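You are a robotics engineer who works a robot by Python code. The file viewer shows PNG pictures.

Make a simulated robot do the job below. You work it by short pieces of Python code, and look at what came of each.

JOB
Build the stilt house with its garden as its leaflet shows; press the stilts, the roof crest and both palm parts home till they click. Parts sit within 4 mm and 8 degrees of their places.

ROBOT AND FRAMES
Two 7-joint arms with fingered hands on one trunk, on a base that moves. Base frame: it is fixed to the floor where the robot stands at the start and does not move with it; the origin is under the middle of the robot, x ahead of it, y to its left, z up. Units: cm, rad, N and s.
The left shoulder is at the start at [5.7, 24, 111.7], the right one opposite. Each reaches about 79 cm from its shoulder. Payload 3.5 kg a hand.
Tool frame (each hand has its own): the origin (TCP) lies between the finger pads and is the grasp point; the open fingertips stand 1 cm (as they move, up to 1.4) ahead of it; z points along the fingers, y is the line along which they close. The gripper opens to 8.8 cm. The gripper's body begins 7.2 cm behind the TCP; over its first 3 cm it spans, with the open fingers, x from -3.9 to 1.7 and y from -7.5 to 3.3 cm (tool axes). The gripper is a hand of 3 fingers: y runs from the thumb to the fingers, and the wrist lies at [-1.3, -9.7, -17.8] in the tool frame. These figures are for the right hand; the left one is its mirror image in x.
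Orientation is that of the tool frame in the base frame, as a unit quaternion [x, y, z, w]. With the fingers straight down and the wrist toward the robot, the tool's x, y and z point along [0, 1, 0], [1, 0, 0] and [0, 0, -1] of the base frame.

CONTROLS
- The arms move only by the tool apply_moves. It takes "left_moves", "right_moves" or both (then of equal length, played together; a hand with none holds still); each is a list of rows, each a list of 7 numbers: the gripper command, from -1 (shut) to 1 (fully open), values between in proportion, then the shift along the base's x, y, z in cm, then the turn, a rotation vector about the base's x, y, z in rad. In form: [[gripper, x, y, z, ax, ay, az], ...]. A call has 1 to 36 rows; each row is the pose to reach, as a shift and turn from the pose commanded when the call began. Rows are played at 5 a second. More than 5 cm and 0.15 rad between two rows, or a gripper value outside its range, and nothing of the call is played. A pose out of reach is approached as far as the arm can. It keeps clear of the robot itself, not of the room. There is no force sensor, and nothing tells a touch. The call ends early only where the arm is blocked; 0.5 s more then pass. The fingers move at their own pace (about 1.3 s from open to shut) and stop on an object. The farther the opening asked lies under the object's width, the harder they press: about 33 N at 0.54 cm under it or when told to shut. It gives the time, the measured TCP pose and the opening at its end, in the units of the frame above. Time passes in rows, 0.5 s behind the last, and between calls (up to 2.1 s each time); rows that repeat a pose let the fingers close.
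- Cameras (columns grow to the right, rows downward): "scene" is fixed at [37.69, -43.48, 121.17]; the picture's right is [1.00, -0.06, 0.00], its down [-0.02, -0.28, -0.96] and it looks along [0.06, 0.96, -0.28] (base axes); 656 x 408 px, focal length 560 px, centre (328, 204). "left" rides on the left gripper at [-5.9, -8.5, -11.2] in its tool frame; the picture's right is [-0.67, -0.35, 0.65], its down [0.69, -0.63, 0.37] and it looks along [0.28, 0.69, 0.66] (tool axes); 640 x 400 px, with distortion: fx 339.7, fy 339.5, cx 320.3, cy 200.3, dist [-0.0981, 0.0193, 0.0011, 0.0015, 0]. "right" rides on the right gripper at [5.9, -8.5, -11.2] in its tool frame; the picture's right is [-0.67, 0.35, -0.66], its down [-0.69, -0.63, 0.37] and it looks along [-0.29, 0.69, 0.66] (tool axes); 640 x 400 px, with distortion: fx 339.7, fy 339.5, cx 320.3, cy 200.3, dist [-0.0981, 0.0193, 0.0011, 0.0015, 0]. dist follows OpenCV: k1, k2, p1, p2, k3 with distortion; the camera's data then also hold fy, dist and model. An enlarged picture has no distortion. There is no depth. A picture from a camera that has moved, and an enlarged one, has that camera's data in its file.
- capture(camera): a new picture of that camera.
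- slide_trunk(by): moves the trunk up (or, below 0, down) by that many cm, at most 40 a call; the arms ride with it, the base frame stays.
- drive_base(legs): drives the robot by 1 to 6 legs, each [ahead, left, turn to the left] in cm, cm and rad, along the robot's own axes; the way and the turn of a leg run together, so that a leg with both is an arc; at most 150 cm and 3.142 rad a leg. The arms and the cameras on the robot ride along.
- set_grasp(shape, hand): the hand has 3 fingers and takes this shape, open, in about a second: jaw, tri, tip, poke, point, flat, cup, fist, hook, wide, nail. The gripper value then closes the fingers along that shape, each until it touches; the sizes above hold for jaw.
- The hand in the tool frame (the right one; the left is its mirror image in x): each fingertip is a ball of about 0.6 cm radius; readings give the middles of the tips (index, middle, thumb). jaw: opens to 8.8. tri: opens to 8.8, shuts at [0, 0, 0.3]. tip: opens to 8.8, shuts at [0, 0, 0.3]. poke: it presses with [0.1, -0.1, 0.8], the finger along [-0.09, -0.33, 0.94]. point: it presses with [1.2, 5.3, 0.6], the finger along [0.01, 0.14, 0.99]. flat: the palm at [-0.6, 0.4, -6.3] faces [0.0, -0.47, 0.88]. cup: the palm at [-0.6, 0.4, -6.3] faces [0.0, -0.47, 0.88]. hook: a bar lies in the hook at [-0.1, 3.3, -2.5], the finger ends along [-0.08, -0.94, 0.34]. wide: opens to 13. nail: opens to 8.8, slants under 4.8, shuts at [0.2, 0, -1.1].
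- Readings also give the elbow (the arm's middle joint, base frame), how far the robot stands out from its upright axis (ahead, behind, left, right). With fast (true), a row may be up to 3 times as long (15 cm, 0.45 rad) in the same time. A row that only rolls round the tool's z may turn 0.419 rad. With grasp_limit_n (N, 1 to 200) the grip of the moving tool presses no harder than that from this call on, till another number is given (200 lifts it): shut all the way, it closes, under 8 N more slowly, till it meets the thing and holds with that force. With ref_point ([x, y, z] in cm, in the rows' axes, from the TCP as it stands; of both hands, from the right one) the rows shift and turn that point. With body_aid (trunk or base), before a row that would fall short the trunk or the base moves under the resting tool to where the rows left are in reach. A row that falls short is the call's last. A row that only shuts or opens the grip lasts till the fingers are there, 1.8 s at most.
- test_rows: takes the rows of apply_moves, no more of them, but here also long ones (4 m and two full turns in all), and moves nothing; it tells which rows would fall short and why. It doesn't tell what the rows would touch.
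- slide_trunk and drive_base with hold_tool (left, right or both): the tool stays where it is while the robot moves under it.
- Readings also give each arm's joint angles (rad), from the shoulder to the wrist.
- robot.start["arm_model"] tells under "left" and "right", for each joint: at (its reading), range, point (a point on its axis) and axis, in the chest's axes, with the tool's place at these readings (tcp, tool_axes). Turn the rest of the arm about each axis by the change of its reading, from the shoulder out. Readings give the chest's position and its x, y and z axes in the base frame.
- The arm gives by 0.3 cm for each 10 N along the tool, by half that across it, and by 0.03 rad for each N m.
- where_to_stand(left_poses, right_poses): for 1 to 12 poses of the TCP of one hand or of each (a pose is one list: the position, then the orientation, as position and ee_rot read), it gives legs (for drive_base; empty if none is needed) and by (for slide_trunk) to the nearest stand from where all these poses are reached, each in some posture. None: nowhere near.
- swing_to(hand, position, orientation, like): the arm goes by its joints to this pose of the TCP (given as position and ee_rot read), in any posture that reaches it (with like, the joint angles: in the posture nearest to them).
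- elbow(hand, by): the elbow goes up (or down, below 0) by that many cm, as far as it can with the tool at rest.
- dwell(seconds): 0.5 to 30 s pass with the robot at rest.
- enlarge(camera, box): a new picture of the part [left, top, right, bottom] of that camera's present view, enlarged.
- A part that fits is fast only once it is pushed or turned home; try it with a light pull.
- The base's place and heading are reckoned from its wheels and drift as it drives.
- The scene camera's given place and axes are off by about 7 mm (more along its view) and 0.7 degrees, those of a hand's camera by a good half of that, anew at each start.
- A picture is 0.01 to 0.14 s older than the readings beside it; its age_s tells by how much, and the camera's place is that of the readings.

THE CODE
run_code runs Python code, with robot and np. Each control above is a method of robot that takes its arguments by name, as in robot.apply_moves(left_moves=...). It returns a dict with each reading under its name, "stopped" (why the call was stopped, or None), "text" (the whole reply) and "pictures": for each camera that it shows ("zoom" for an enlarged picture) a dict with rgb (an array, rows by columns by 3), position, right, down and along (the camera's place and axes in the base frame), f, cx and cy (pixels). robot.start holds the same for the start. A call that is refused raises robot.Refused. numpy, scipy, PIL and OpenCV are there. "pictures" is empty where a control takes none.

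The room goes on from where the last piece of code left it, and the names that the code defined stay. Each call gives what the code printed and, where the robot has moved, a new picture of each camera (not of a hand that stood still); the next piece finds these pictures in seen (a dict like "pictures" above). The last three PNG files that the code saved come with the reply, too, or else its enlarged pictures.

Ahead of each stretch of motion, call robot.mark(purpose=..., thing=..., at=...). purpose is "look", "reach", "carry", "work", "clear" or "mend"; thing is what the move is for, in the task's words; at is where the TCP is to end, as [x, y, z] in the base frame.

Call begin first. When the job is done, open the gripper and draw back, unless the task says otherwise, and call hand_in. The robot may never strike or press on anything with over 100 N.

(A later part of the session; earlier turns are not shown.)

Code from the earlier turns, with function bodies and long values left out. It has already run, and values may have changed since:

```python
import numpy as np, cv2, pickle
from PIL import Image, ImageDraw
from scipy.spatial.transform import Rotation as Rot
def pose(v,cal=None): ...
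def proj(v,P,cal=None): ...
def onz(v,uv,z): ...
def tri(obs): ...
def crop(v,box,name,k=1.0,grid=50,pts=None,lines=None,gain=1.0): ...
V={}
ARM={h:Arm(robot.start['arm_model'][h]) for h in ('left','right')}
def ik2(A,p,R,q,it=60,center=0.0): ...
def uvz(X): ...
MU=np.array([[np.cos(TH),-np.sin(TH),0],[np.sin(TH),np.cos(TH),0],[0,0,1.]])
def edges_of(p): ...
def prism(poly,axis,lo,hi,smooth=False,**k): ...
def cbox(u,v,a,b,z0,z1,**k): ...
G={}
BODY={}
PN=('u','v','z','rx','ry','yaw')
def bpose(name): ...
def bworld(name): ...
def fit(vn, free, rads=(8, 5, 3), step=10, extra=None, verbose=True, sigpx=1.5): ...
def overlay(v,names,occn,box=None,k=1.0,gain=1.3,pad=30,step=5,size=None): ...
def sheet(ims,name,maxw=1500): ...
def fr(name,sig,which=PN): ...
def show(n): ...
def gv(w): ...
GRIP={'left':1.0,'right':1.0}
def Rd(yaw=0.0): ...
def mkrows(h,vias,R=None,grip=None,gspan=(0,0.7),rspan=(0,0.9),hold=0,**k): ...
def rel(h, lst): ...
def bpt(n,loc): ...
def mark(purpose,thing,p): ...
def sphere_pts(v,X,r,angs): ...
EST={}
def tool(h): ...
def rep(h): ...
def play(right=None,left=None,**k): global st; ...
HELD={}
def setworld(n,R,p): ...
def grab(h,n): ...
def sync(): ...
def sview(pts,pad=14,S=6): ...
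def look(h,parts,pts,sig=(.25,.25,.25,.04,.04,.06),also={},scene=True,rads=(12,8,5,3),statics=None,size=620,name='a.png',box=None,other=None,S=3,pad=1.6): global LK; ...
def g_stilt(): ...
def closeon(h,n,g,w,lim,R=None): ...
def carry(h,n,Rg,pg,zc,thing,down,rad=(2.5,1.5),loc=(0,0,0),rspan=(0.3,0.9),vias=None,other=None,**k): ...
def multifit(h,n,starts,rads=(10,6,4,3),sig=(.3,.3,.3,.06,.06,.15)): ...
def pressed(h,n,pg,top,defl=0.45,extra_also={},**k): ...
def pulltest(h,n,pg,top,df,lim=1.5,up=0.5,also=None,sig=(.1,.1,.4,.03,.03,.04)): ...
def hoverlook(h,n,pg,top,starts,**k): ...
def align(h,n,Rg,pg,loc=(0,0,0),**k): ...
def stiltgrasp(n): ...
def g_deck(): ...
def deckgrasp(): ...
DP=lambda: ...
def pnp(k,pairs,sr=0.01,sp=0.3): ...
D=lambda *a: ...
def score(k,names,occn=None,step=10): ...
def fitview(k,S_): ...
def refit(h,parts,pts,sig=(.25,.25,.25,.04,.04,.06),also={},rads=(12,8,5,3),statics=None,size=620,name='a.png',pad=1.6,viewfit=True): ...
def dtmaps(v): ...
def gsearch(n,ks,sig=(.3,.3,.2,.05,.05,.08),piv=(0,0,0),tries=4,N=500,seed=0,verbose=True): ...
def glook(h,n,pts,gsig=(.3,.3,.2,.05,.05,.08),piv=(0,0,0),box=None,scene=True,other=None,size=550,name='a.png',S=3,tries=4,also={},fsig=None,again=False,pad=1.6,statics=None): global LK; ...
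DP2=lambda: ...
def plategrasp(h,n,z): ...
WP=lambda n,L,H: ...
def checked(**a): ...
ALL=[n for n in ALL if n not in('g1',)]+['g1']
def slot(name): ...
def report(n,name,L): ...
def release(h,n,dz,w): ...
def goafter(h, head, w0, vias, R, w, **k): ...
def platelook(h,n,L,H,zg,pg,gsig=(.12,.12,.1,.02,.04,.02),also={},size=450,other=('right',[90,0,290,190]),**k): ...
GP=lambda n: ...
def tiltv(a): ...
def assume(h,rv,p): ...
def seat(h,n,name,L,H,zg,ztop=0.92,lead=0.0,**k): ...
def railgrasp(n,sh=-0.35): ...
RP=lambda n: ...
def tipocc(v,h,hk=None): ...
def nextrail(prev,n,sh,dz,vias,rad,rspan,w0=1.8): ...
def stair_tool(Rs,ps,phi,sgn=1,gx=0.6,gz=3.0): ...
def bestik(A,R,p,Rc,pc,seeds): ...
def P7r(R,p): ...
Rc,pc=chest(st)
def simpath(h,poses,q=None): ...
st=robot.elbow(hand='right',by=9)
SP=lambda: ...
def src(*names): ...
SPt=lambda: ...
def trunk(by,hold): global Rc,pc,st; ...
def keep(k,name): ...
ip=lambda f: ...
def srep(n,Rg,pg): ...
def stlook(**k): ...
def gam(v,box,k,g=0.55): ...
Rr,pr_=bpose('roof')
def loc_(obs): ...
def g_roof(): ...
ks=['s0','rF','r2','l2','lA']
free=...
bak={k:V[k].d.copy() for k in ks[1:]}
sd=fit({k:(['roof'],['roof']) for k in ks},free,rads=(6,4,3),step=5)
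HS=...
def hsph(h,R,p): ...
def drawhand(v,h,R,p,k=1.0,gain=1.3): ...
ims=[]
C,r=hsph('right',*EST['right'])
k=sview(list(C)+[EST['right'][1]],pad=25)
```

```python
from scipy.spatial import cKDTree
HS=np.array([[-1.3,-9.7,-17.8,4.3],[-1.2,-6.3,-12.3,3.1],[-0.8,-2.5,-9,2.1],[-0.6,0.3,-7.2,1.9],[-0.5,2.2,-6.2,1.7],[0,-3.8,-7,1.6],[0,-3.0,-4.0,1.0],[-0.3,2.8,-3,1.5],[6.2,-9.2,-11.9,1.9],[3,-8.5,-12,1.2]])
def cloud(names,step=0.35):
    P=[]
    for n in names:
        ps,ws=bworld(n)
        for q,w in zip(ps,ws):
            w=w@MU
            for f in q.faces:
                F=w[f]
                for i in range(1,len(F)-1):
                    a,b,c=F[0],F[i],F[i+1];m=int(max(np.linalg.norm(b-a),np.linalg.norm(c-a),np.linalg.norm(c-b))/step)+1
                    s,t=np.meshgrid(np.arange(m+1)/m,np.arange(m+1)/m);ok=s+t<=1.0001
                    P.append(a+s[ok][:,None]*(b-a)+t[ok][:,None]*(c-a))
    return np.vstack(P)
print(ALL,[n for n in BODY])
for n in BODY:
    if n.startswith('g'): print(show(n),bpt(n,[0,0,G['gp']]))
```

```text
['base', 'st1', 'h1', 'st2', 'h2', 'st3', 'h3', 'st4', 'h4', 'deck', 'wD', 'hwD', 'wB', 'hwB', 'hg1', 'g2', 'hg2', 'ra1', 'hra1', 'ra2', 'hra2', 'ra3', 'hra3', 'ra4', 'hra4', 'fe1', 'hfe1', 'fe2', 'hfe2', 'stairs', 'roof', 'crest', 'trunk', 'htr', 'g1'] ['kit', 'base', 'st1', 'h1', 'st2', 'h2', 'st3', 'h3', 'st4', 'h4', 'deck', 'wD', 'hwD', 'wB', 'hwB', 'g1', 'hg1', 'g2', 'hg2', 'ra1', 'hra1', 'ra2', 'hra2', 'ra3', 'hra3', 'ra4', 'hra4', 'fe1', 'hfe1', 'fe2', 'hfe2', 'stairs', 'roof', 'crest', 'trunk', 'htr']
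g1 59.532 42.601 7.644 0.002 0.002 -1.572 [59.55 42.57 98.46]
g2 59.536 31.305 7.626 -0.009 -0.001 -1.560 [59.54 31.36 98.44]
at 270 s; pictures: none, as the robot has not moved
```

```python
Rdk,pdk=bpose('deck')
RF=(Rdk,(bpt('g1',[0,0,G['gp']])+bpt('g2',[0,0,G['gp']]))/2+[0,0,1.295]);print(RF[1],Rot.from_matrix(Rdk).as_rotvec(),bpt('deck',[G['cgu'],0,G['gp']+1.295]))
r_old=bpose('roof');setworld('roof',*RF)
HOUSE=['base','deck','wD','wB','g1','g2','roof','ra1','ra2','ra3','ra4','st1','st2','st3','st4','stairs']
KH=cKDTree(cloud(HOUSE));setworld('roof',*r_old)
def armcl(h,R,p,K,q0=None):
    A=ARM[h];q=np.array(st[h+'_joint angles']) if q0 is None else np.array(q0,float)
    q,e,pts=ik2(A,Rc.T@(MU@p-pc),Rc.T@MU@R,q,70,0.1);m=np.minimum(q-A.rng[:,0],A.rng[:,1]-q)
    el=uvz(pc+Rc@pts[3]);C,r=hsph(h,R,p);F=C[0]+np.linspace(0.15,1,7)[:,None]*(el-C[0])
    C=np.vstack([C,F]);r=np.r_[r,np.full(7,4.3)]
    d=np.minimum(K.query(C)[0],C[:,2]-82.87+100*(C[:,0]<38))-r
    return d.min(),int(d.argmin()),q,e,m.min(),el,C,r
print(np.round(ARM['left'].rng,2).tolist())
Rcr,pcr=bpose('crest')
for y in (0,1.5,3,4.3):
  for lean in (0.6,0.8,1.0,1.15):
    for tl in (0,0.15):
        R=Rot.from_rotvec([-lean,0,0]).as_matrix();R=Rot.from_rotvec([0,tl,0]).as_matrix()@R@Rd()
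        p=bpt('crest',[0,y,0.55])-R@[0,0,0.3]
        d,i,q,e,m,el,_,_=armcl('left',R,p,KH)
        print(y,lean,tl,'cl',round(d,1),i,'e',round(e,2),'m',round(m,2),el.round(0),q.round(1))
```

```text
[59.54 36.97 99.75] [ 0. -0.  0.] [59.52 36.91 99.8 ]
[[-1.15, 2.97], [-0.4, 2.57], [-2.57, 2.57], [0.03, 2.51], [-2.86, 2.86], [-2.86, 2.86], [-3.0, 3.0]]
0 0.6 0 cl -1.2 1 e 0.0 m 0.83 [ 41.  65. 107.] [ 1.   0.4 -1.1  1.1  1.  -0.6  1.3]
0 0.6 0.15 cl -0.2 1 e 0.0 m 0.78 [ 42.  64. 108.] [ 1.1  0.4 -1.1  0.9  1.3 -0.7  1.1]
0 0.8 0 cl -1.0 8 e 0.0 m 0.83 [ 40.  66. 106.] [ 1.   0.4 -1.1  1.   1.3 -0.3  0.9]
0 0.8 0.15 cl 0.1 9 e 0.0 m 0.78 [ 41.  65. 106.] [ 1.   0.4 -1.   0.9  1.5 -0.6  0.8]
0 1.0 0 cl -1.8 8 e 0.0 m 0.7 [ 38.  64. 102.] [ 0.8  0.3 -0.7  0.9  1.8 -0.5  0.2]
0 1.0 0.15 cl 0.1 8 e 0.0 m 0.7 [ 39.  63. 103.] [ 0.9  0.3 -0.7  0.8  1.8 -0.6  0.5]
0 1.15 0 cl -0.2 8 e 0.0 m 0.56 [ 36.  61. 101.] [ 0.7  0.2 -0.4  0.7  1.9 -0.7 -0.1]
0 1.15 0.15 cl -0.1 8 e 0.0 m 0.6 [ 38.  61. 102.] [ 0.8  0.2 -0.5  0.7  1.9 -0.7  0.2]
1.5 0.6 0 cl -0.8 9 e 0.0 m 0.86 [ 41.  67. 107.] [ 1.   0.5 -1.1  1.1  1.  -0.6  1.2]
1.5 0.6 0.15 cl 0.6 1 e 0.0 m 0.82 [ 42.  65. 108.] [ 1.   0.4 -1.1  1.   1.3 -0.7  1.1]
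1.5 0.8 0 cl -1.0 8 e 0.0 m 0.86 [ 40.  67. 106.] [ 0.9  0.5 -1.1  1.   1.4 -0.3  0.8]
1.5 0.8 0.15 cl 0.5 9 e 0.0 m 0.81 [ 40.  66. 106.] [ 1.   0.4 -1.   0.9  1.5 -0.6  0.8]
1.5 1.0 0 cl -0.6 8 e 0.0 m 0.72 [ 37.  65. 102.] [ 0.8  0.3 -0.7  0.9  1.8 -0.5  0.2]
1.5 1.0 0.15 cl 0.5 8 e 0.0 m 0.73 [ 38.  64. 103.] [ 0.8  0.3 -0.7  0.8  1.8 -0.6  0.5]
1.5 1.15 0 cl 1.1 7 e 0.0 m 0.58 [ 36.  61. 100.] [ 0.7  0.2 -0.3  0.7  1.9 -0.7 -0. ]
1.5 1.15 0.15 cl 0.7 7 e 0.0 m 0.62 [ 37.  62. 102.] [ 0.8  0.2 -0.4  0.7  1.9 -0.7  0.2]
3 0.6 0 cl -0.7 9 e 0.0 m 0.89 [ 41.  68. 107.] [ 1.   0.5 -1.1  1.1  1.1 -0.6  1.2]
3 0.6 0.15 cl 1.2 9 e 0.0 m 0.85 [ 42.  66. 108.] [ 1.   0.4 -1.1  1.   1.4 -0.7  1. ]
3 0.8 0 cl -1.0 8 e 0.0 m 0.89 [ 39.  68. 106.] [ 0.9  0.5 -1.   1.   1.4 -0.4  0.8]
3 0.8 0.15 cl 1.2 8 e 0.0 m 0.84 [ 40.  66. 106.] [ 0.9  0.4 -0.9  0.9  1.6 -0.6  0.8]
3 1.0 0 cl 0.9 8 e 0.0 m 0.73 [ 37.  65. 102.] [ 0.8  0.3 -0.6  0.9  1.8 -0.5  0.2]
3 1.0 0.15 cl 1.1 7 e 0.0 m 0.74 [ 38.  65. 103.] [ 0.8  0.3 -0.7  0.8  1.8 -0.6  0.4]
3 1.15 0 cl 1.1 7 e 0.0 m 0.6 [ 36.  62. 100.] [ 0.7  0.2 -0.3  0.7  1.9 -0.7 -0. ]
3 1.15 0.15 cl 0.7 7 e 0.0 m 0.64 [ 37.  63. 101.] [ 0.8  0.2 -0.4  0.7  1.9 -0.7  0.2]
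4.3 0.6 0 cl -0.5 8 e 0.0 m 0.92 [ 40.  68. 107.] [ 1.   0.5 -1.1  1.1  1.1 -0.5  1.1]
4.3 0.6 0.15 cl 1.7 9 e 0.0 m 0.88 [ 41.  67. 108.] [ 1.   0.5 -1.   1.   1.4 -0.7  1. ]
4.3 0.8 0 cl -0.1 8 e 0.0 m 0.91 [ 39.  69. 105.] [ 0.9  0.5 -1.   1.   1.5 -0.4  0.7]
4.3 0.8 0.15 cl 1.5 8 e 0.0 m 0.86 [ 40.  67. 106.] [ 0.9  0.5 -0.9  0.9  1.6 -0.6  0.7]
4.3 1.0 0 cl 1.6 7 e 0.0 m 0.74 [ 36.  66. 101.] [ 0.7  0.3 -0.6  0.9  1.8 -0.6  0.2]
4.3 1.0 0.15 cl 1.1 7 e 0.0 m 0.76 [ 38.  66. 103.] [ 0.8  0.4 -0.6  0.9  1.8 -0.7  0.4]
4.3 1.15 0 cl 1.1 7 e 0.0 m 0.61 [ 36.  63. 100.] [ 0.7  0.2 -0.3  0.8  1.9 -0.8 -0. ]
4.3 1.15 0.15 cl 0.7 7 e 0.0 m 0.65 [ 37.  63. 101.] [ 0.8  0.3 -0.4  0.7  1.9 -0.8  0.2]
at 270 s; pictures: none, as the robot has not moved
```

```python
K0=cKDTree(cloud([n for n in HOUSE if n!='roof']+['trunk']))
for y in (0,-1,-2):
  for lean in (0,0.2,0.3,0.4,0.5):
    o=[]
    for tl in (0,0.06,0.12,0.18):
        R=Rot.from_rotvec([lean,0,0]).as_matrix();R=Rot.from_rotvec([0,tl,0]).as_matrix()@R@Rd()
        p=bpt('crest',[0,y,0.62])-R@[0,0,0.3]
        d,i,q,e,m,el,_,_=armcl('right',R,p,K0,[1,.5,-1,1.1,1.2,-1.2,0])
        o.append(f'{d:.1f}({i})')
    print(y,lean,o,'e',round(e,2),'m',round(m,2),el.round(0),q.round(1))
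for q in BODY['crest']['geom'](): print(q.v.round(2).tolist())
ims=[overlay(V[k],['crest'],['crest'],size=900,step=6,gain=1.2,pad=40) for k in ('s0','sG','rG','rE','r2','l2')]
sheet(ims,'a.png',1900);print(Image.open('a.png').size)
```

```text
0 0 ['-1.3(8)', '-0.5(8)', '0.4(8)', '1.2(8)'] e 0.0 m 0.48 [ 44.  19. 112.] [ 1.3  0.1 -1.2  0.6  1.1 -1.2  1.2]
0 0.2 ['-0.2(1)', '0.6(1)', '1.4(1)', '2.2(1)'] e 0.0 m 0.61 [ 44.  15. 111.] [ 1.2  0.2 -1.2  0.8  1.2 -1.1  1.3]
0 0.3 ['-0.4(1)', '0.4(1)', '1.2(1)', '2.0(1)'] e 0.0 m 0.66 [ 44.  13. 110.] [ 1.2  0.3 -1.1  0.8  1.2 -1.   1.2]
0 0.4 ['-0.2(1)', '0.4(1)', '1.2(1)', '1.9(1)'] e 0.0 m 0.7 [ 44.  12. 110.] [ 1.1  0.3 -1.1  0.9  1.3 -0.9  1.2]
0 0.5 ['0.1(9)', '0.8(1)', '1.4(1)', '2.0(1)'] e 0.0 m 0.73 [ 43.  10. 109.] [ 1.1  0.3 -1.1  0.9  1.3 -0.8  1.2]
-1 0 ['-1.2(8)', '-0.5(8)', '0.4(8)', '1.2(8)'] e 0.0 m 0.53 [ 44.  18. 112.] [ 1.3  0.1 -1.2  0.7  1.2 -1.2  1.2]
-1 0.2 ['-0.2(1)', '0.6(1)', '1.4(1)', '2.2(1)'] e 0.0 m 0.65 [ 44.  14. 111.] [ 1.2  0.2 -1.2  0.8  1.2 -1.1  1.3]
-1 0.3 ['-0.2(1)', '0.6(1)', '1.3(1)', '2.1(1)'] e 0.0 m 0.69 [ 44.  12. 110.] [ 1.2  0.3 -1.1  0.9  1.2 -1.   1.2]
-1 0.4 ['0.1(1)', '0.8(1)', '1.4(1)', '2.1(1)'] e 0.0 m 0.73 [ 44.  11. 110.] [ 1.1  0.3 -1.1  0.9  1.3 -0.9  1.2]
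-1 0.5 ['0.1(9)', '0.9(9)', '1.7(9)', '2.3(7)'] e 0.0 m 0.75 [ 43.  10. 109.] [ 1.1  0.4 -1.1  0.9  1.3 -0.8  1.2]
-2 0 ['-0.6(8)', '-0.1(8)', '0.7(8)', '1.5(8)'] e 0.0 m 0.57 [ 44.  16. 112.] [ 1.2  0.2 -1.2  0.7  1.2 -1.2  1.2]
-2 0.2 ['-0.1(1)', '0.6(1)', '1.5(1)', '2.3(1)'] e 0.0 m 0.68 [ 44.  13. 111.] [ 1.2  0.3 -1.2  0.8  1.2 -1.1  1.3]
-2 0.3 ['0.1(1)', '0.8(1)', '1.5(1)', '2.3(1)'] e 0.0 m 0.72 [ 44.  11. 110.] [ 1.2  0.3 -1.1  0.9  1.2 -1.   1.2]
-2 0.4 ['0.4(9)', '1.1(9)', '1.8(1)', '2.5(1)'] e 0.0 m 0.75 [ 44.  10. 110.] [ 1.1  0.4 -1.1  0.9  1.3 -0.9  1.2]
-2 0.5 ['-0.2(9)', '0.7(9)', '1.5(9)', '2.3(7)'] e 0.0 m 0.78 [ 43.   9. 109.] [ 1.1  0.4 -1.1  0.9  1.3 -0.8  1.2]
[[-0.2, -4.96, 0.0], [0.2, -4.96, 0.0], [0.2, 4.96, 0.0], [-0.2, 4.96, 0.0], [-0.2, -4.96, 0.99], [0.2, -4.96, 0.99], [0.2, 4.96, 0.99], [-0.2, 4.96, 0.99]]
[[-0.2, -4.96, 0.0], [-0.2, -6.7, 0.4], [-0.2, -7.55, 2.9], [-0.2, -4.96, 0.99], [0.2, -4.96, 0.0], [0.2, -6.7, 0.4], [0.2, -7.55, 2.9], [0.2, -4.96, 0.99]]
[[-0.2, 4.96, 0.0], [-0.2, 6.7, 0.4], [-0.2, 7.55, 2.9], [-0.2, 4.96, 0.99], [0.2, 4.96, 0.0], [0.2, 6.7, 0.4], [0.2, 7.55, 2.9], [0.2, 4.96, 0.99]]
(1706, 1796)
at 270 s; pictures: a.png
```

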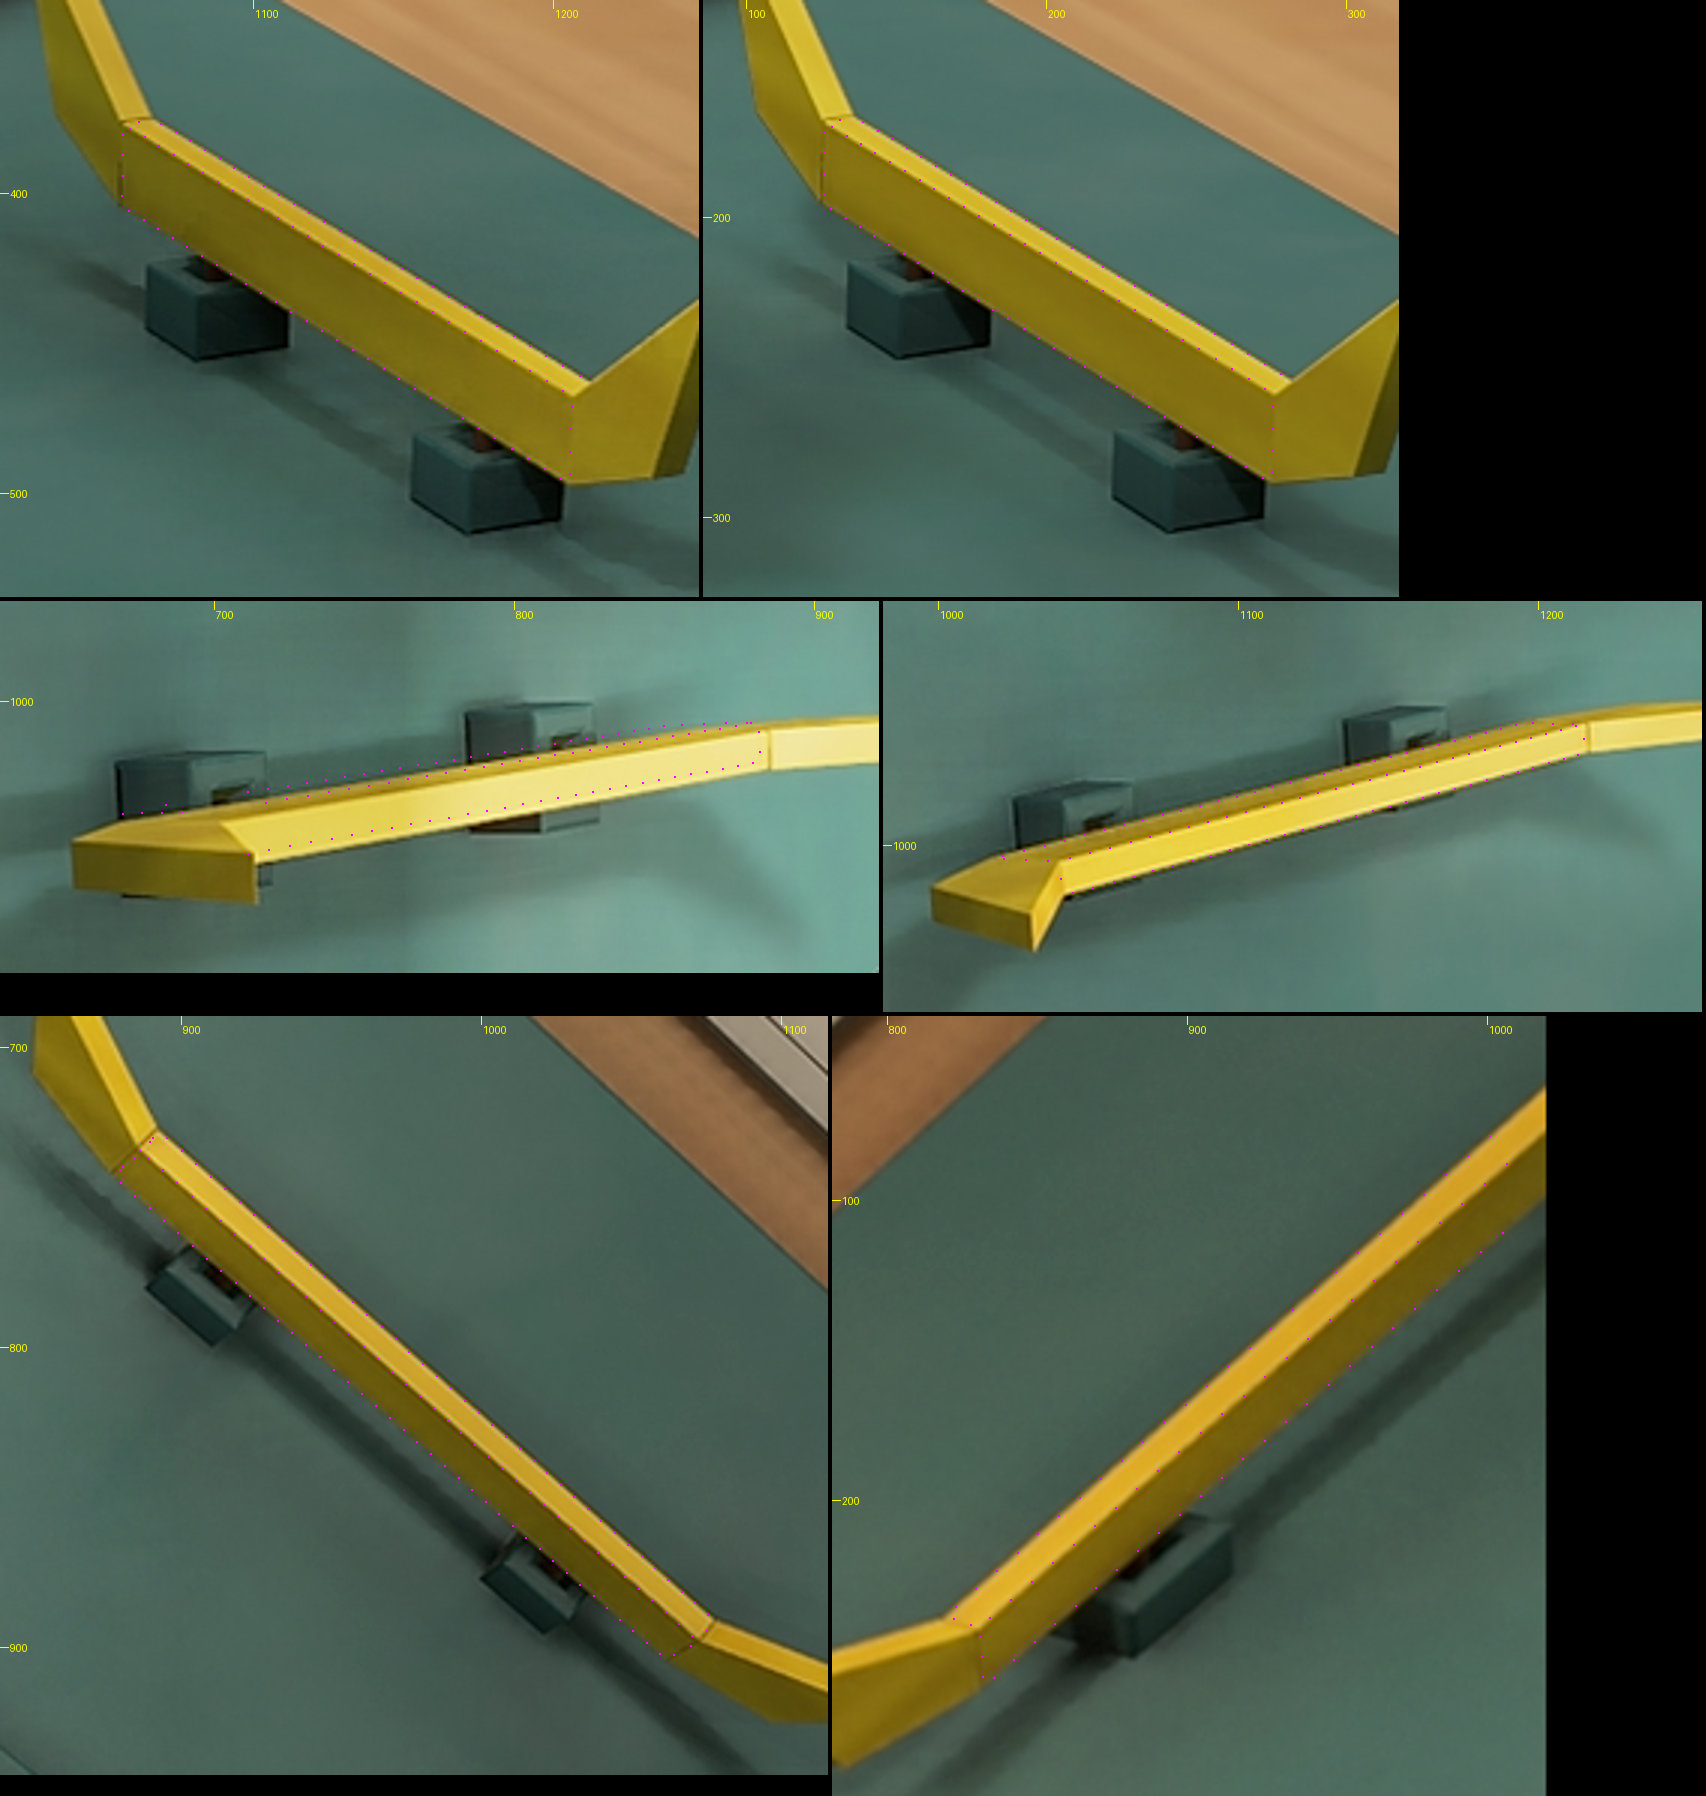

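```python
G.update(cz1=0.9,cx1=6.7,cpr=0.2,cpl=1.0)
def g_crest():
    g=G;t=g['ct']/2;o=[cbox(0,0,g['ct'],2*g['cL'],0,g['cH'])]
    for s in(-1,1):
        P=[[s*g['cL'],0],[s*g['cx1'],g['cz1']],[s*g['cx2'],g['cz2']],[s*g['cL'],g['cH']]]
        o.append(prism(P if s>0 else P[::-1],0,-t,t))
    return o
BODY['crest']['geom']=g_crest
Rcr,pcr=bpose('crest')
def on_plane(k,uv,x=-0.2):
    Rv,C=pose(V[k]);d=MU.T@(onz(V[k],uv,80.0)-C);C=MU.T@C
    t=(x-(Rcr.T@(C-pcr))[0])/(Rcr.T@d)[0];return (Rcr.T@(C+t*d-pcr)).round(2)
print(on_plane('s0',(1034,373)),on_plane('s0',(1022,299.5)),on_plane('s0',(1233,494)),on_plane('r2',(851,709)))
ks=['s0','sG','r2','l2','rE']
G['cx1'],G['cz1']=6.8,0.9
free={**fr('crest',(.1,.1,.1,.01,.03,.02)),'cx1':(None,.3),'cz1':(None,.3),'cx2':(None,.3),'cz2':(None,.3),'cL':(None,.1),'cH':(None,.05),'ct':(None,.02)}
for k in ks[2:]: free.update({f'view:{k}:{i}':(None,0.001 if i<3 else 0.06) for i in range(6)})
bak={k:V[k].d.copy() for k in ks[2:]}
sd=fit({k:(['crest'],['crest']) for k in ks},free,rads=(12,8,6,4,3),step=5)
print(show('crest'),{k:(round(G[k],3),round(sd[k],3)) for k in ('cx1','cz1','cx2','cz2','cL','cH','ct')})
sheet([overlay(V[k],['crest'],['crest'],size=600,step=5,gain=1.2,pad=20) for k in ('s0','r2','rE')],'a.png',1900)
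for k in bak: V[k].d=bak[k]
```

```text
[-0.2   6.6   0.64] [-0.2   7.53  3.04] [-0.2  -6.61  0.66] [-0.2   6.6   0.66]
s0:n230 in0.96 sG:n230 in0.97 r2:n228 in0.99 l2:n148 in0.95 rE:n206 in0.97
crest 72.241 36.891 1.015 0.001 -0.005 0.001 {'cx1': (6.584, np.float64(0.021)), 'cz1': (0.606, np.float64(0.022)), 'cx2': (7.598, np.float64(0.017)), 'cz2': (2.994, np.float64(0.018)), 'cL': (4.978, np.float64(0.013)), 'cH': (0.979, np.float64(0.008)), 'ct': (0.4, np.float64(0.005))}
at 270 s; pictures: a.png
```

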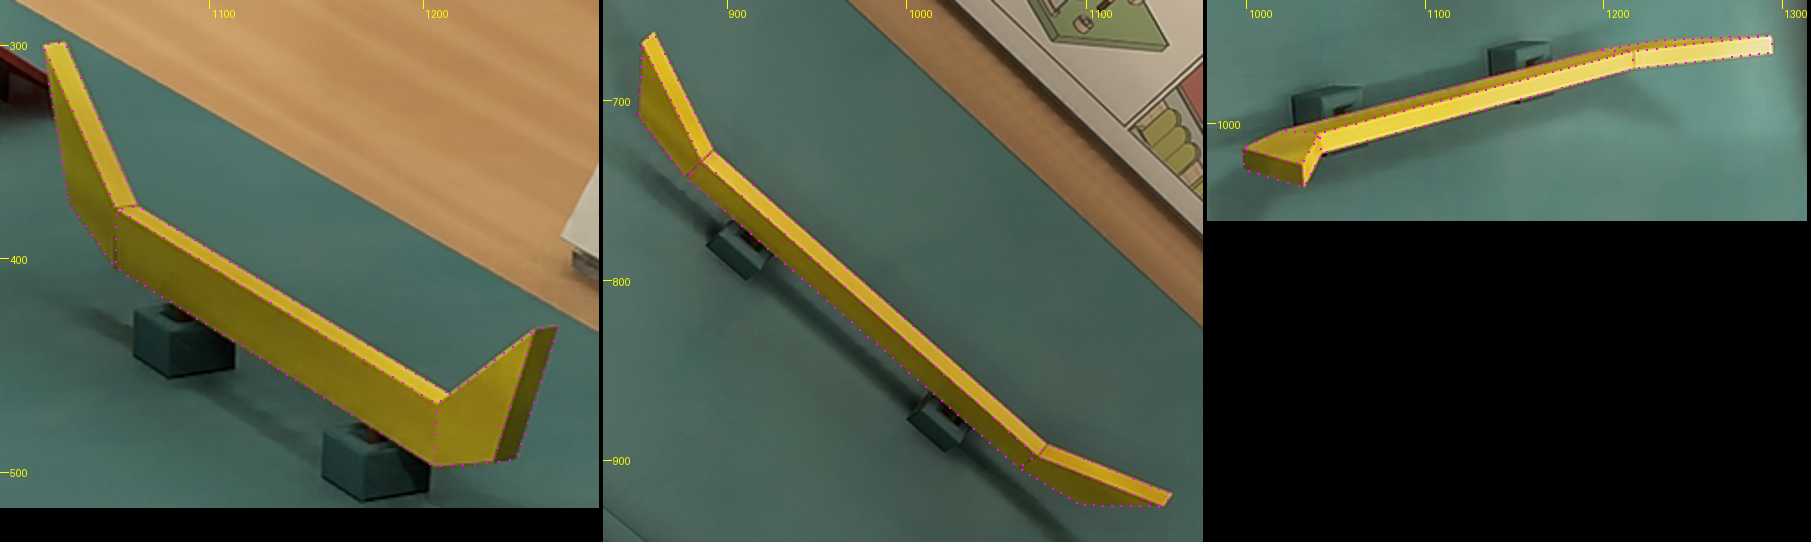

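```python
def pathcl(h,rows,K,held=None,verbose=True):
    R0,p0=tool(h);q=np.array(st[h+'_joint angles']);out=[]
    for r in rows:
        R=Rot.from_rotvec(MU.T@np.array(r[4:])).as_matrix()@R0;p=p0+MU.T@np.array(r[1:4])
        d,i,q,e,m,el,C,rr_=armcl(h,R,p,K,q)
        w=(r[0]+1)*4.4/2+0.6;T=np.array([[0.5,w,.3],[-0.9,w,.4],[0,-w,.25],[0,w+.5,-1.2],[0,-w-.4,-1.2]]);T[:,0]*=(-1 if h=='left' else 1)
        dt=(K.query(T@R.T+p)[0]-0.65).min();dh=9
        if held is not None: dh=K.query(held@R.T+p)[0].min()
        out.append((*p.round(1),round(d,1),i,round(dt,1),round(dh,1),round(m,2),*el.round(0)))
    if verbose:
        for o in out: print(*o)
    return out
def RT(lean,tl,yaw=0): return Rot.from_rotvec([0,0,yaw]).as_matrix()@Rot.from_rotvec([0,tl,0]).as_matrix()@Rot.from_rotvec([lean,0,0]).as_matrix()@Rd()
RCR=RT(0.2,0.1);gC=bpt('crest',[0.08,0,0.9])
RRF=RT(0,-0.04,0.077);gR=bpt('roof',[0.06,0,-0.3])
p0=EST['right'][1]
head=rel('right',[(gv(4.2),0,0,0)])
rowsR=goafter('right',head,4.2,[[47.6,36.9,91.5],[48,36.7,98],[56,36.5,102.8],[69,36.7,101.5],gC+[0.3,0,9],gC+[0.15,0,3.0]],RCR,2.6,rad=[1.5,3,4,4,3],rspan=(0.17,0.62),gspan=(0.4,0.8))
print(len(rowsR));pathcl('right',rowsR,K0)
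rowsL=mkrows('left',[gR+[0,0,7],gR],RRF,gv(3.2),rad=4,rspan=(0,0.75),vmax=2.2)
print(len(rowsL));pathcl('left',rowsL[::3],K0)
n=len(rowsR)-len(rowsL);rowsL=rel('left',[(GRIP['left'],0,0,0)])*max(n,0)+rowsL
a=checked(right=rowsR,left=rowsL)
```

```text
42
48.9 36.9 87.5 0.8 7 0.5 9 0.46 33.0 -0.0 100.0
48.8 36.9 87.8 1.1 7 0.5 9 0.45 35.0 -1.0 103.0
48.6 36.9 88.3 1.5 7 0.5 9 0.43 35.0 -1.0 103.0
48.4 36.9 89.0 1.9 7 0.5 9 0.41 36.0 -1.0 104.0
48.1 36.9 89.9 2.6 7 0.8 9 0.38 36.0 -2.0 104.0
47.8 36.9 90.9 3.3 7 1.3 9 0.35 37.0 -2.0 105.0
47.7 36.9 92.3 3.6 7 2.0 9 0.32 37.0 -2.0 105.0
47.7 36.8 93.7 4.1 7 2.1 9 0.29 38.0 -2.0 106.0
47.8 36.8 95.0 4.8 7 2.3 9 0.27 38.0 -2.0 107.0
48.0 36.8 96.2 5.4 7 2.8 9 0.26 39.0 -2.0 108.0
48.4 36.7 97.3 6.0 7 3.4 9 0.25 39.0 -1.0 108.0
49.0 36.7 98.2 6.5 7 4.1 9 0.26 40.0 -1.0 109.0
49.8 36.7 99.0 7.1 7 4.5 9 0.27 40.0 -1.0 110.0
50.9 36.6 99.7 7.2 7 4.6 9 0.29 41.0 -1.0 111.0
52.1 36.6 100.5 7.3 7 4.7 9 0.33 42.0 -0.0 112.0
53.4 36.6 101.2 7.1 7 5.1 9 0.36 43.0 0.0 114.0
54.7 36.5 101.8 6.9 7 5.2 9 0.41 43.0 0.0 115.0
56.1 36.5 102.2 6.9 7 4.9 9 0.46 44.0 1.0 116.0
57.5 36.5 102.4 7.1 7 5.0 9 0.52 44.0 2.0 117.0
59.0 36.5 102.5 7.5 7 5.4 9 0.59 45.0 2.0 118.0
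60.4 36.6 102.4 7.9 6 5.2 9 0.66 45.0 3.0 118.0
61.8 36.6 102.2 7.8 6 5.2 9 0.73 45.0 4.0 119.0
63.3 36.6 102.1 7.8 6 5.5 9 0.81 46.0 4.0 119.0
64.7 36.6 101.9 8.1 6 5.8 9 0.88 46.0 5.0 119.0
66.1 36.7 101.7 8.5 6 5.6 9 0.96 46.0 6.0 119.0
67.4 36.7 101.3 8.8 6 5.4 9 0.95 46.0 6.0 119.0
68.5 36.7 100.7 8.8 6 5.3 9 0.93 46.0 7.0 118.0
69.4 36.7 99.8 8.2 6 5.2 9 0.9 46.0 8.0 118.0
70.2 36.8 98.7 7.6 6 5.1 9 0.88 46.0 8.0 117.0
70.9 36.8 97.4 7.0 6 5.2 9 0.85 46.0 9.0 117.0
71.5 36.8 96.1 6.4 6 5.5 9 0.83 46.0 9.0 116.0
72.0 36.8 94.8 6.1 6 5.8 9 0.8 46.0 10.0 115.0
72.3 36.9 93.6 5.8 6 6.1 9 0.78 46.0 11.0 115.0
72.5 36.9 92.5 5.7 6 6.3 9 0.77 45.0 11.0 114.0
72.5 36.9 91.5 5.3 5 6.2 9 0.75 45.0 11.0 114.0
72.5 36.9 90.6 5.0 5 6.0 9 0.74 45.0 11.0 113.0
72.5 36.9 89.8 4.6 1 5.9 9 0.73 45.0 12.0 113.0
72.5 36.9 89.2 4.1 1 5.9 9 0.72 45.0 12.0 113.0
72.5 36.9 88.6 3.7 1 5.8 9 0.71 45.0 12.0 112.0
72.5 36.9 88.2 3.4 1 5.9 9 0.71 45.0 12.0 112.0
72.5 36.9 87.9 3.2 1 5.9 9 0.7 45.0 12.0 112.0
72.5 36.9 87.8 3.1 1 5.9 9 0.7 45.0 12.0 112.0
15
53.9 57.3 103.9 14.5 7 13.9 9 0.31 29.0 86.0 115.0
59.2 57.8 101.0 13.9 7 13.3 9 0.47 32.0 84.0 113.0
64.7 58.3 98.1 14.7 8 14.6 9 0.65 35.0 81.0 113.0
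69.9 58.7 94.8 10.4 8 13.8 9 0.9 38.0 78.0 112.0
71.4 58.9 89.2 7.9 7 11.2 9 1.07 38.0 76.0 110.0
Traceback (most recent call last):
  File "code131", line 23, in <module>
    a=checked(right=rowsR,left=rowsL)
  File "code75", line 4, in checked
    t=robot.test_rows(**{k+'_moves':x+[x[-1]]*(m-len(x)) for k,x in a.items()})['text']
      ~~~~~~~~~~~~~~~^^^^^^^^^^^^^^^^^^^^^^^^^^^^^^^^^^^^^^^^^^^^^^^^^^^^^^^^^^
Refused: the rows must be a list of 1 to 36 entries
at 270 s; pictures: none, as the robot has not moved
```

```python
rowsR=goafter('right',head,4.2,[[47.6,36.9,91.5],[48,36.7,98],[56,36.5,102.5],[69,36.7,101.2],gC+[0.3,0,9],gC+[0.1,0,2.2]],RCR,2.6,rad=[1.5,3,4,4,3],rspan=(0.13,0.8),gspan=(0.4,0.8))
rowsL=mkrows('left',[gR+[0,0,7],gR],RRF,gv(3.2),rad=4,rspan=(0,0.75),vmax=2.0)
print(len(rowsR),len(rowsL));o=pathcl('right',rowsR,K0,verbose=False);print([(x[3],x[5]) for x in o])
n=len(rowsR)-len(rowsL);rowsL=rel('left',[(GRIP['left'],0,0,0)])*max(n,0)+rowsL
a=checked(right=rowsR,left=rowsL)
assert min(x[3] for x in o[3:])>1.2
HELD.pop('right',None)
mark('reach','roof crest (right hand, picked early) and roof (left hand)',gC)
play(**a)
RP=lambda:[bpt('roof',[x,y,z]) for x,z in((-5.2,-4.8),(5.2,-4.8),(0,0)) for y in(-7,7)]
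CP=lambda:[bpt('crest',[0,y,z]) for y in(-7.6,7.6) for z in(-1,3)]
look('left',['roof'],RP(),sig=(.1,.1,.05,.01,.01,.02),box=[140,0,640,400],scene=False,name='b.png',size=600)
look('right',['crest'],CP(),sig=(.1,.1,.05,.01,.03,.02),box=[0,0,480,400],name='a.png',size=700)
```

```text
29 16
[(np.float64(0.8), np.float64(0.5)), (np.float64(1.2), np.float64(0.5)), (np.float64(1.9), np.float64(0.5)), (np.float64(2.9), np.float64(1.0)), (np.float64(3.6), np.float64(2.0)), (np.float64(4.3), np.float64(2.0)), (np.float64(5.3), np.float64(2.7)), (np.float64(6.1), np.float64(3.6)), (np.float64(6.9), np.float64(4.4)), (np.float64(7.2), np.float64(4.6)), (np.float64(7.2), np.float64(4.9)), (np.float64(6.7), np.float64(5.0)), (np.float64(6.5), np.float64(4.5)), (np.float64(6.7), np.float64(4.3)), (np.float64(7.0), np.float64(4.0)), (np.float64(7.0), np.float64(4.6)), (np.float64(7.5), np.float64(5.1)), (np.float64(8.1), np.float64(4.9)), (np.float64(8.0), np.float64(4.9)), (np.float64(7.2), np.float64(5.0)), (np.float64(6.4), np.float64(5.3)), (np.float64(5.9), np.float64(5.8)), (np.float64(5.7), np.float64(6.3)), (np.float64(5.1), np.float64(6.2)), (np.float64(4.6), np.float64(5.9)), (np.float64(3.7), np.float64(5.8)), (np.float64(3.1), np.float64(5.9)), (np.float64(2.7), np.float64(5.9)), (np.float64(2.5), np.float64(6.0))]
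right t 278.1 read [72.44 36.81 86.85] read-est [ 0.02 -0.06 -0.12] rot [0.196, 0.09, -0.005] w 2.77 tips [[0.47, 1.92, 0.28], [-0.85, 1.91, 0.28], [0.0, -2.04, 0.28]] q [1.01, 0.15, -0.68, 0.97, 0.79, -1.28, 1.22] el [ 42.  14. 106.] stopped None
left t 278.1 read [71.43 58.72 87.46] read-est [ 0.03 -0.15  0.04] rot [0.004, -0.041, 0.072] w 3.03 tips [[-0.52, 2.26, 0.26], [0.91, 2.17, 0.46], [-0.08, -2.23, 0.36]] q [0.78, 0.68, -0.72, 1.42, 0.83, -1.29, 1.19] el [ 36.  74. 106.] stopped None
Traceback (most recent call last):
  File "code132", line 12, in <module>
    look('left',['roof'],RP(),sig=(.1,.1,.05,.01,.01,.02),box=[140,0,640,400],scene=False,name='b.png',size=600)
    ~~~~^^^^^^^^^^^^^^^^^^^^^^^^^^^^^^^^^^^^^^^^^^^^^^^^^^^^^^^^^^^^^^^^^^^^^^^^^^^^^^^^^^^^^^^^^^^^^^^^^^^^^^^^
cv2.error: OpenCV(4.12.0) :-1: error: (-5:Bad argument) in function 'undistortPoints'
> Overload resolution failed:
>  - cameraMatrix is not a numpy array, neither a scalar
>  - Expected Ptr<cv::UMat> for argument 'cameraMatrix'
at 278 s; pictures: scene, right, left
```

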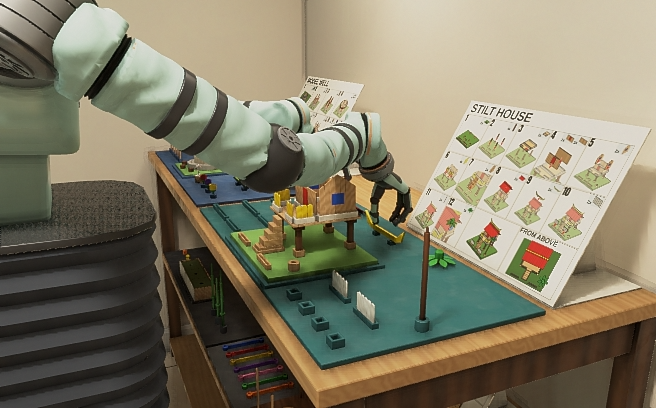

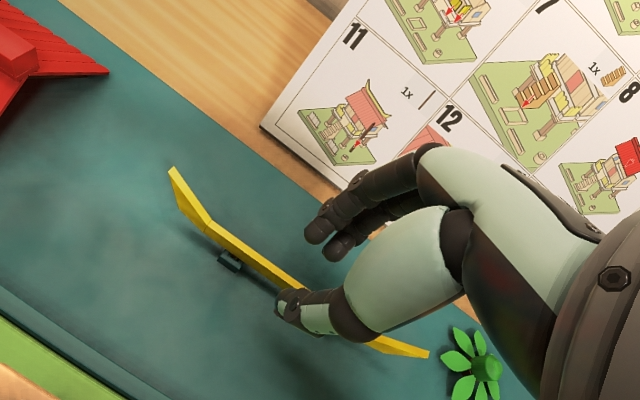

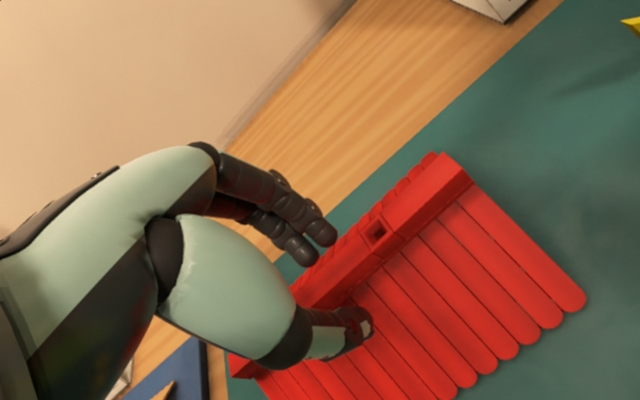

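```python
KN=K0
txt=open('lib.py').read()
import re
print([l for l in txt.split('\n') if 'K0' in l][:4])
print(sorted(set(re.findall(r'^(?:def |class )?([A-Za-z_]\w*)\s*[=(:]',txt,re.M))))
```

```text
[]
['Arm', 'BODYMASK', 'CAL', 'DIST', 'EST', 'G', 'GRIP', 'HELD', 'MU', 'NV', 'PN', 'Poly', 'Rd', 'TH', 'View', '_DIRS', '_EC', '_norm_box', 'alignto', 'body', 'box', 'bpose', 'bpt', 'bworld', 'cbox', 'crop', 'cyl', 'dtmaps', 'edges_of', 'fit', 'fitview', 'fr', 'frc', 'frv', 'getp', 'glook', 'grab', 'gsearch', 'gv', 'hidden', 'hview', 'look', 'mark', 'mkrows', 'onplane', 'onz', 'overlay', 'path', 'planes', 'play', 'pose', 'prism', 'proj', 'ray', 'refit', 'rel', 'rep', 'rtool', 'samples', 'score', 'search', 'setest', 'setp', 'setpose', 'setworld', 'sheet', 'shoot', 'show', 'sphere_pts', 'sview', 'sync', 'tipfit', 'tipocc', 'tipworld', 'tool', 'tri', 'tst', 'vtool']
at 278 s; pictures: none, as the robot has not moved
```

```python
K_ROOFED=KH
KH=np.array([[339.7,0,320.3],[0,339.5,200.3],[0,0,1]])
look('left',['roof'],RP(),sig=(.1,.1,.05,.01,.01,.02),box=[140,0,640,400],scene=False,name='b.png',size=600)
look('right',['crest'],CP(),sig=(.1,.1,.05,.01,.03,.02),box=[0,0,480,400],name='a.png',size=700)
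def truecl(h,K,dp=(0,0,0),rf=4.0):
    R,p=tool(h);p=p+dp;C,r=hsph(h,R,p);el=uvz(np.array(st[h+'_elbow']))+np.array(dp)*0.6
    F=C[0]+np.linspace(0.1,1,10)[:,None]*(el-C[0]);print((K.query(C)[0]-r).round(1),(K.query(F)[0]-rf).round(1))
truecl('right',KN);truecl('right',KN,gC-EST['right'][1])
k=sview([[52,30,92],[74,37,84],[64,32,110],[50,20,108]]);crop(V[k],[0,0,V[k].img.shape[1],V[k].img.shape[0]],'c.png',1.0,grid=100,gain=1.3)
```

```text
l203 view score 0.71 tries 8 [ 0.06  0.05 -0.26]
est change [-0.01 -0.21  0.09] [0.0024, -0.0016, -0.0039]
l203:n250 in0.79
roof 71.368 58.842 4.859 -0.004 -0.002 0.071 sd [0.042, 0.03, 0.041, 0.002, 0.004, 0.002] score [0.71]
r204 view score 0.79 tries 3 [ 0.   -0.01  0.08]
est change [ 0.01 -0.06 -0.03] [-0.0034, -0.0075, 0.0013]
r204:n434 in0.95 s205:n432 in0.91
crest 72.223 36.876 1.026 0.001 0.001 0.001 sd [0.009, 0.009, 0.009, 0.002, 0.002, 0.001] score [0.92, 0.9]
[ 3.9  2.4  5.3  8.2  9.8  4.4  5.  10.2  3.1  3.7] [ 3.2  3.3  4.5  6.3  8.5 10.7 12.9 14.9 17.1 18.4]
[2.  1.1 5.2 7.6 9.5 3.9 5.  9.9 1.3 1.8] [ 1.3  1.5  3.   5.2  7.4  9.7 12.  14.  16.3 18. ]
at 278 s; pictures: b.png, a.png, c.png
```

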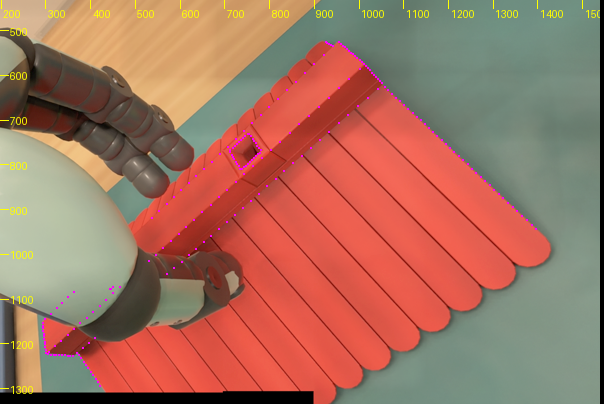

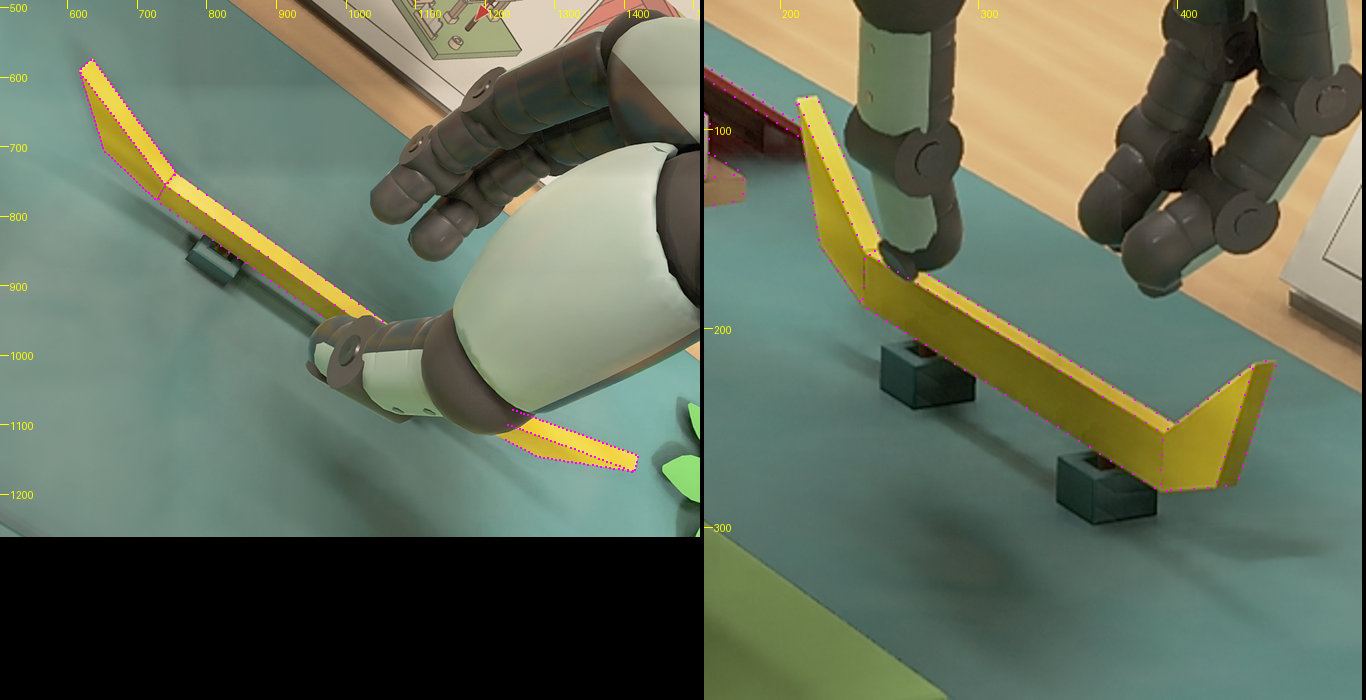

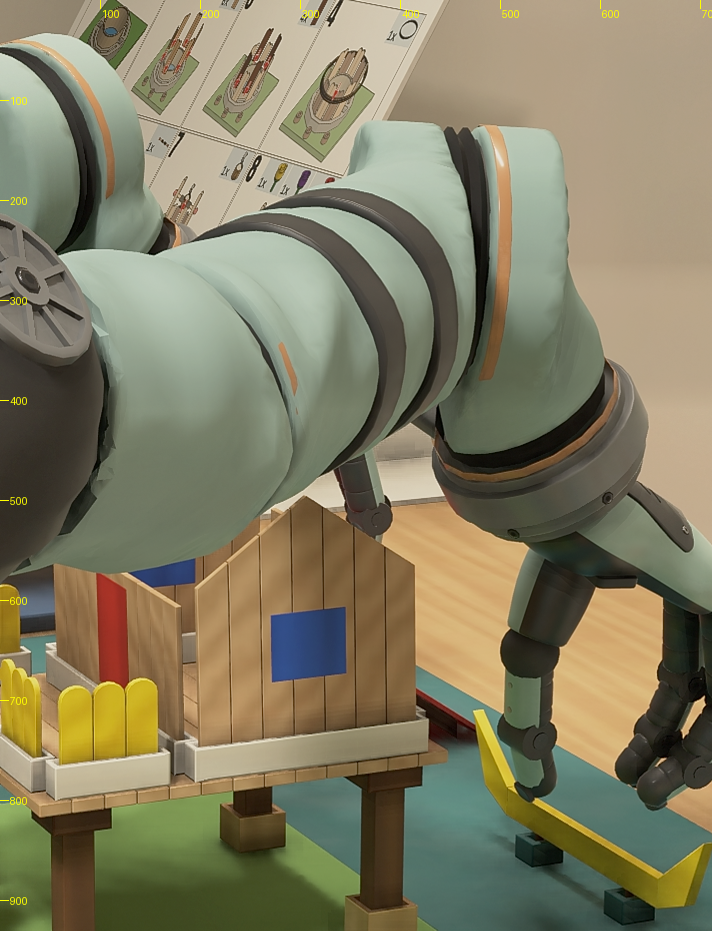

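```python
gC=bpt('crest',[0.08,0,0.9]);gR=bpt('roof',[0.06,0,-0.3]);RRF=RT(0,-0.04,G['roof.'+PN[5]])
rowsR=mkrows('right',[gC],RCR,gv(1.9),vmax=1.0,rspan=(0,1))
rowsR+=[[gv(1.4)]+rowsR[-1][1:],[-1]+rowsR[-1][1:]]
rowsL=mkrows('left',[gR],RRF,gv(2.4),rspan=(0,1),minrows=len(rowsR)-2)
rowsL+=[[gv(2.0)]+rowsL[-1][1:],[-1]+rowsL[-1][1:]]
print(len(rowsR),len(rowsL))
play(**checked(right=rowsR,left=rowsL),grasp_limit_n=6)
grab('right','crest');grab('left','roof')
glook('left','roof',RP(),gsig=(.1,.1,.08,.01,.02,.03),piv=(0,0,-0.6),box=[140,0,640,400],scene=False,name='b.png',size=600,tries=2)
glook('right','crest',CP(),gsig=(.1,.1,.08,.02,.1,.03),piv=(0,0,0.5),box=[0,0,480,400],name='a.png',size=700,tries=2)
```

```text
5 5
right t 281.2 read [72.44 36.79 84.81] read-est [ 0.13 -0.07  0.03] rot [0.201, 0.1, -0.007] w 0.31 tips [[0.47, 0.54, 0.33], [-0.9, 0.65, 0.31], [0.02, -0.74, 0.2]] q [1.0, 0.13, -0.7, 0.9, 0.77, -1.21, 1.18] el [ 41.  15. 106.] stopped None
left t 281.2 read [71.44 58.82 87.4 ] read-est [ 0.   -0.01 -0.01] rot [0.004, -0.041, 0.072] w 0.98 tips [[-0.46, 1.0, 0.35], [0.89, 1.03, 0.28], [0.05, -1.11, 0.23]] q [0.78, 0.68, -0.72, 1.42, 0.83, -1.29, 1.18] el [ 36.  75. 106.] stopped None
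Traceback (most recent call last):
  File "code136", line 9, in <module>
    glook('left','roof',RP(),gsig=(.1,.1,.08,.01,.02,.03),piv=(0,0,-0.6),box=[140,0,640,400],scene=False,name='b.png',size=600,tries=2)
    ~~~~~^^^^^^^^^^^^^^^^^^^^^^^^^^^^^^^^^^^^^^^^^^^^^^^^^^^^^^^^^^^^^^^^^^^^^^^^^^^^^^^^^^^^^^^^^^^^^^^^^^^^^^^^^^^^^^^^^^^^^^^^^^^^^^
ValueError: need at least one array to concatenate
at 281 s; pictures: scene, right, left, 1545_zoom.png, 1546_zoom.png, 1547_zoom.png
```

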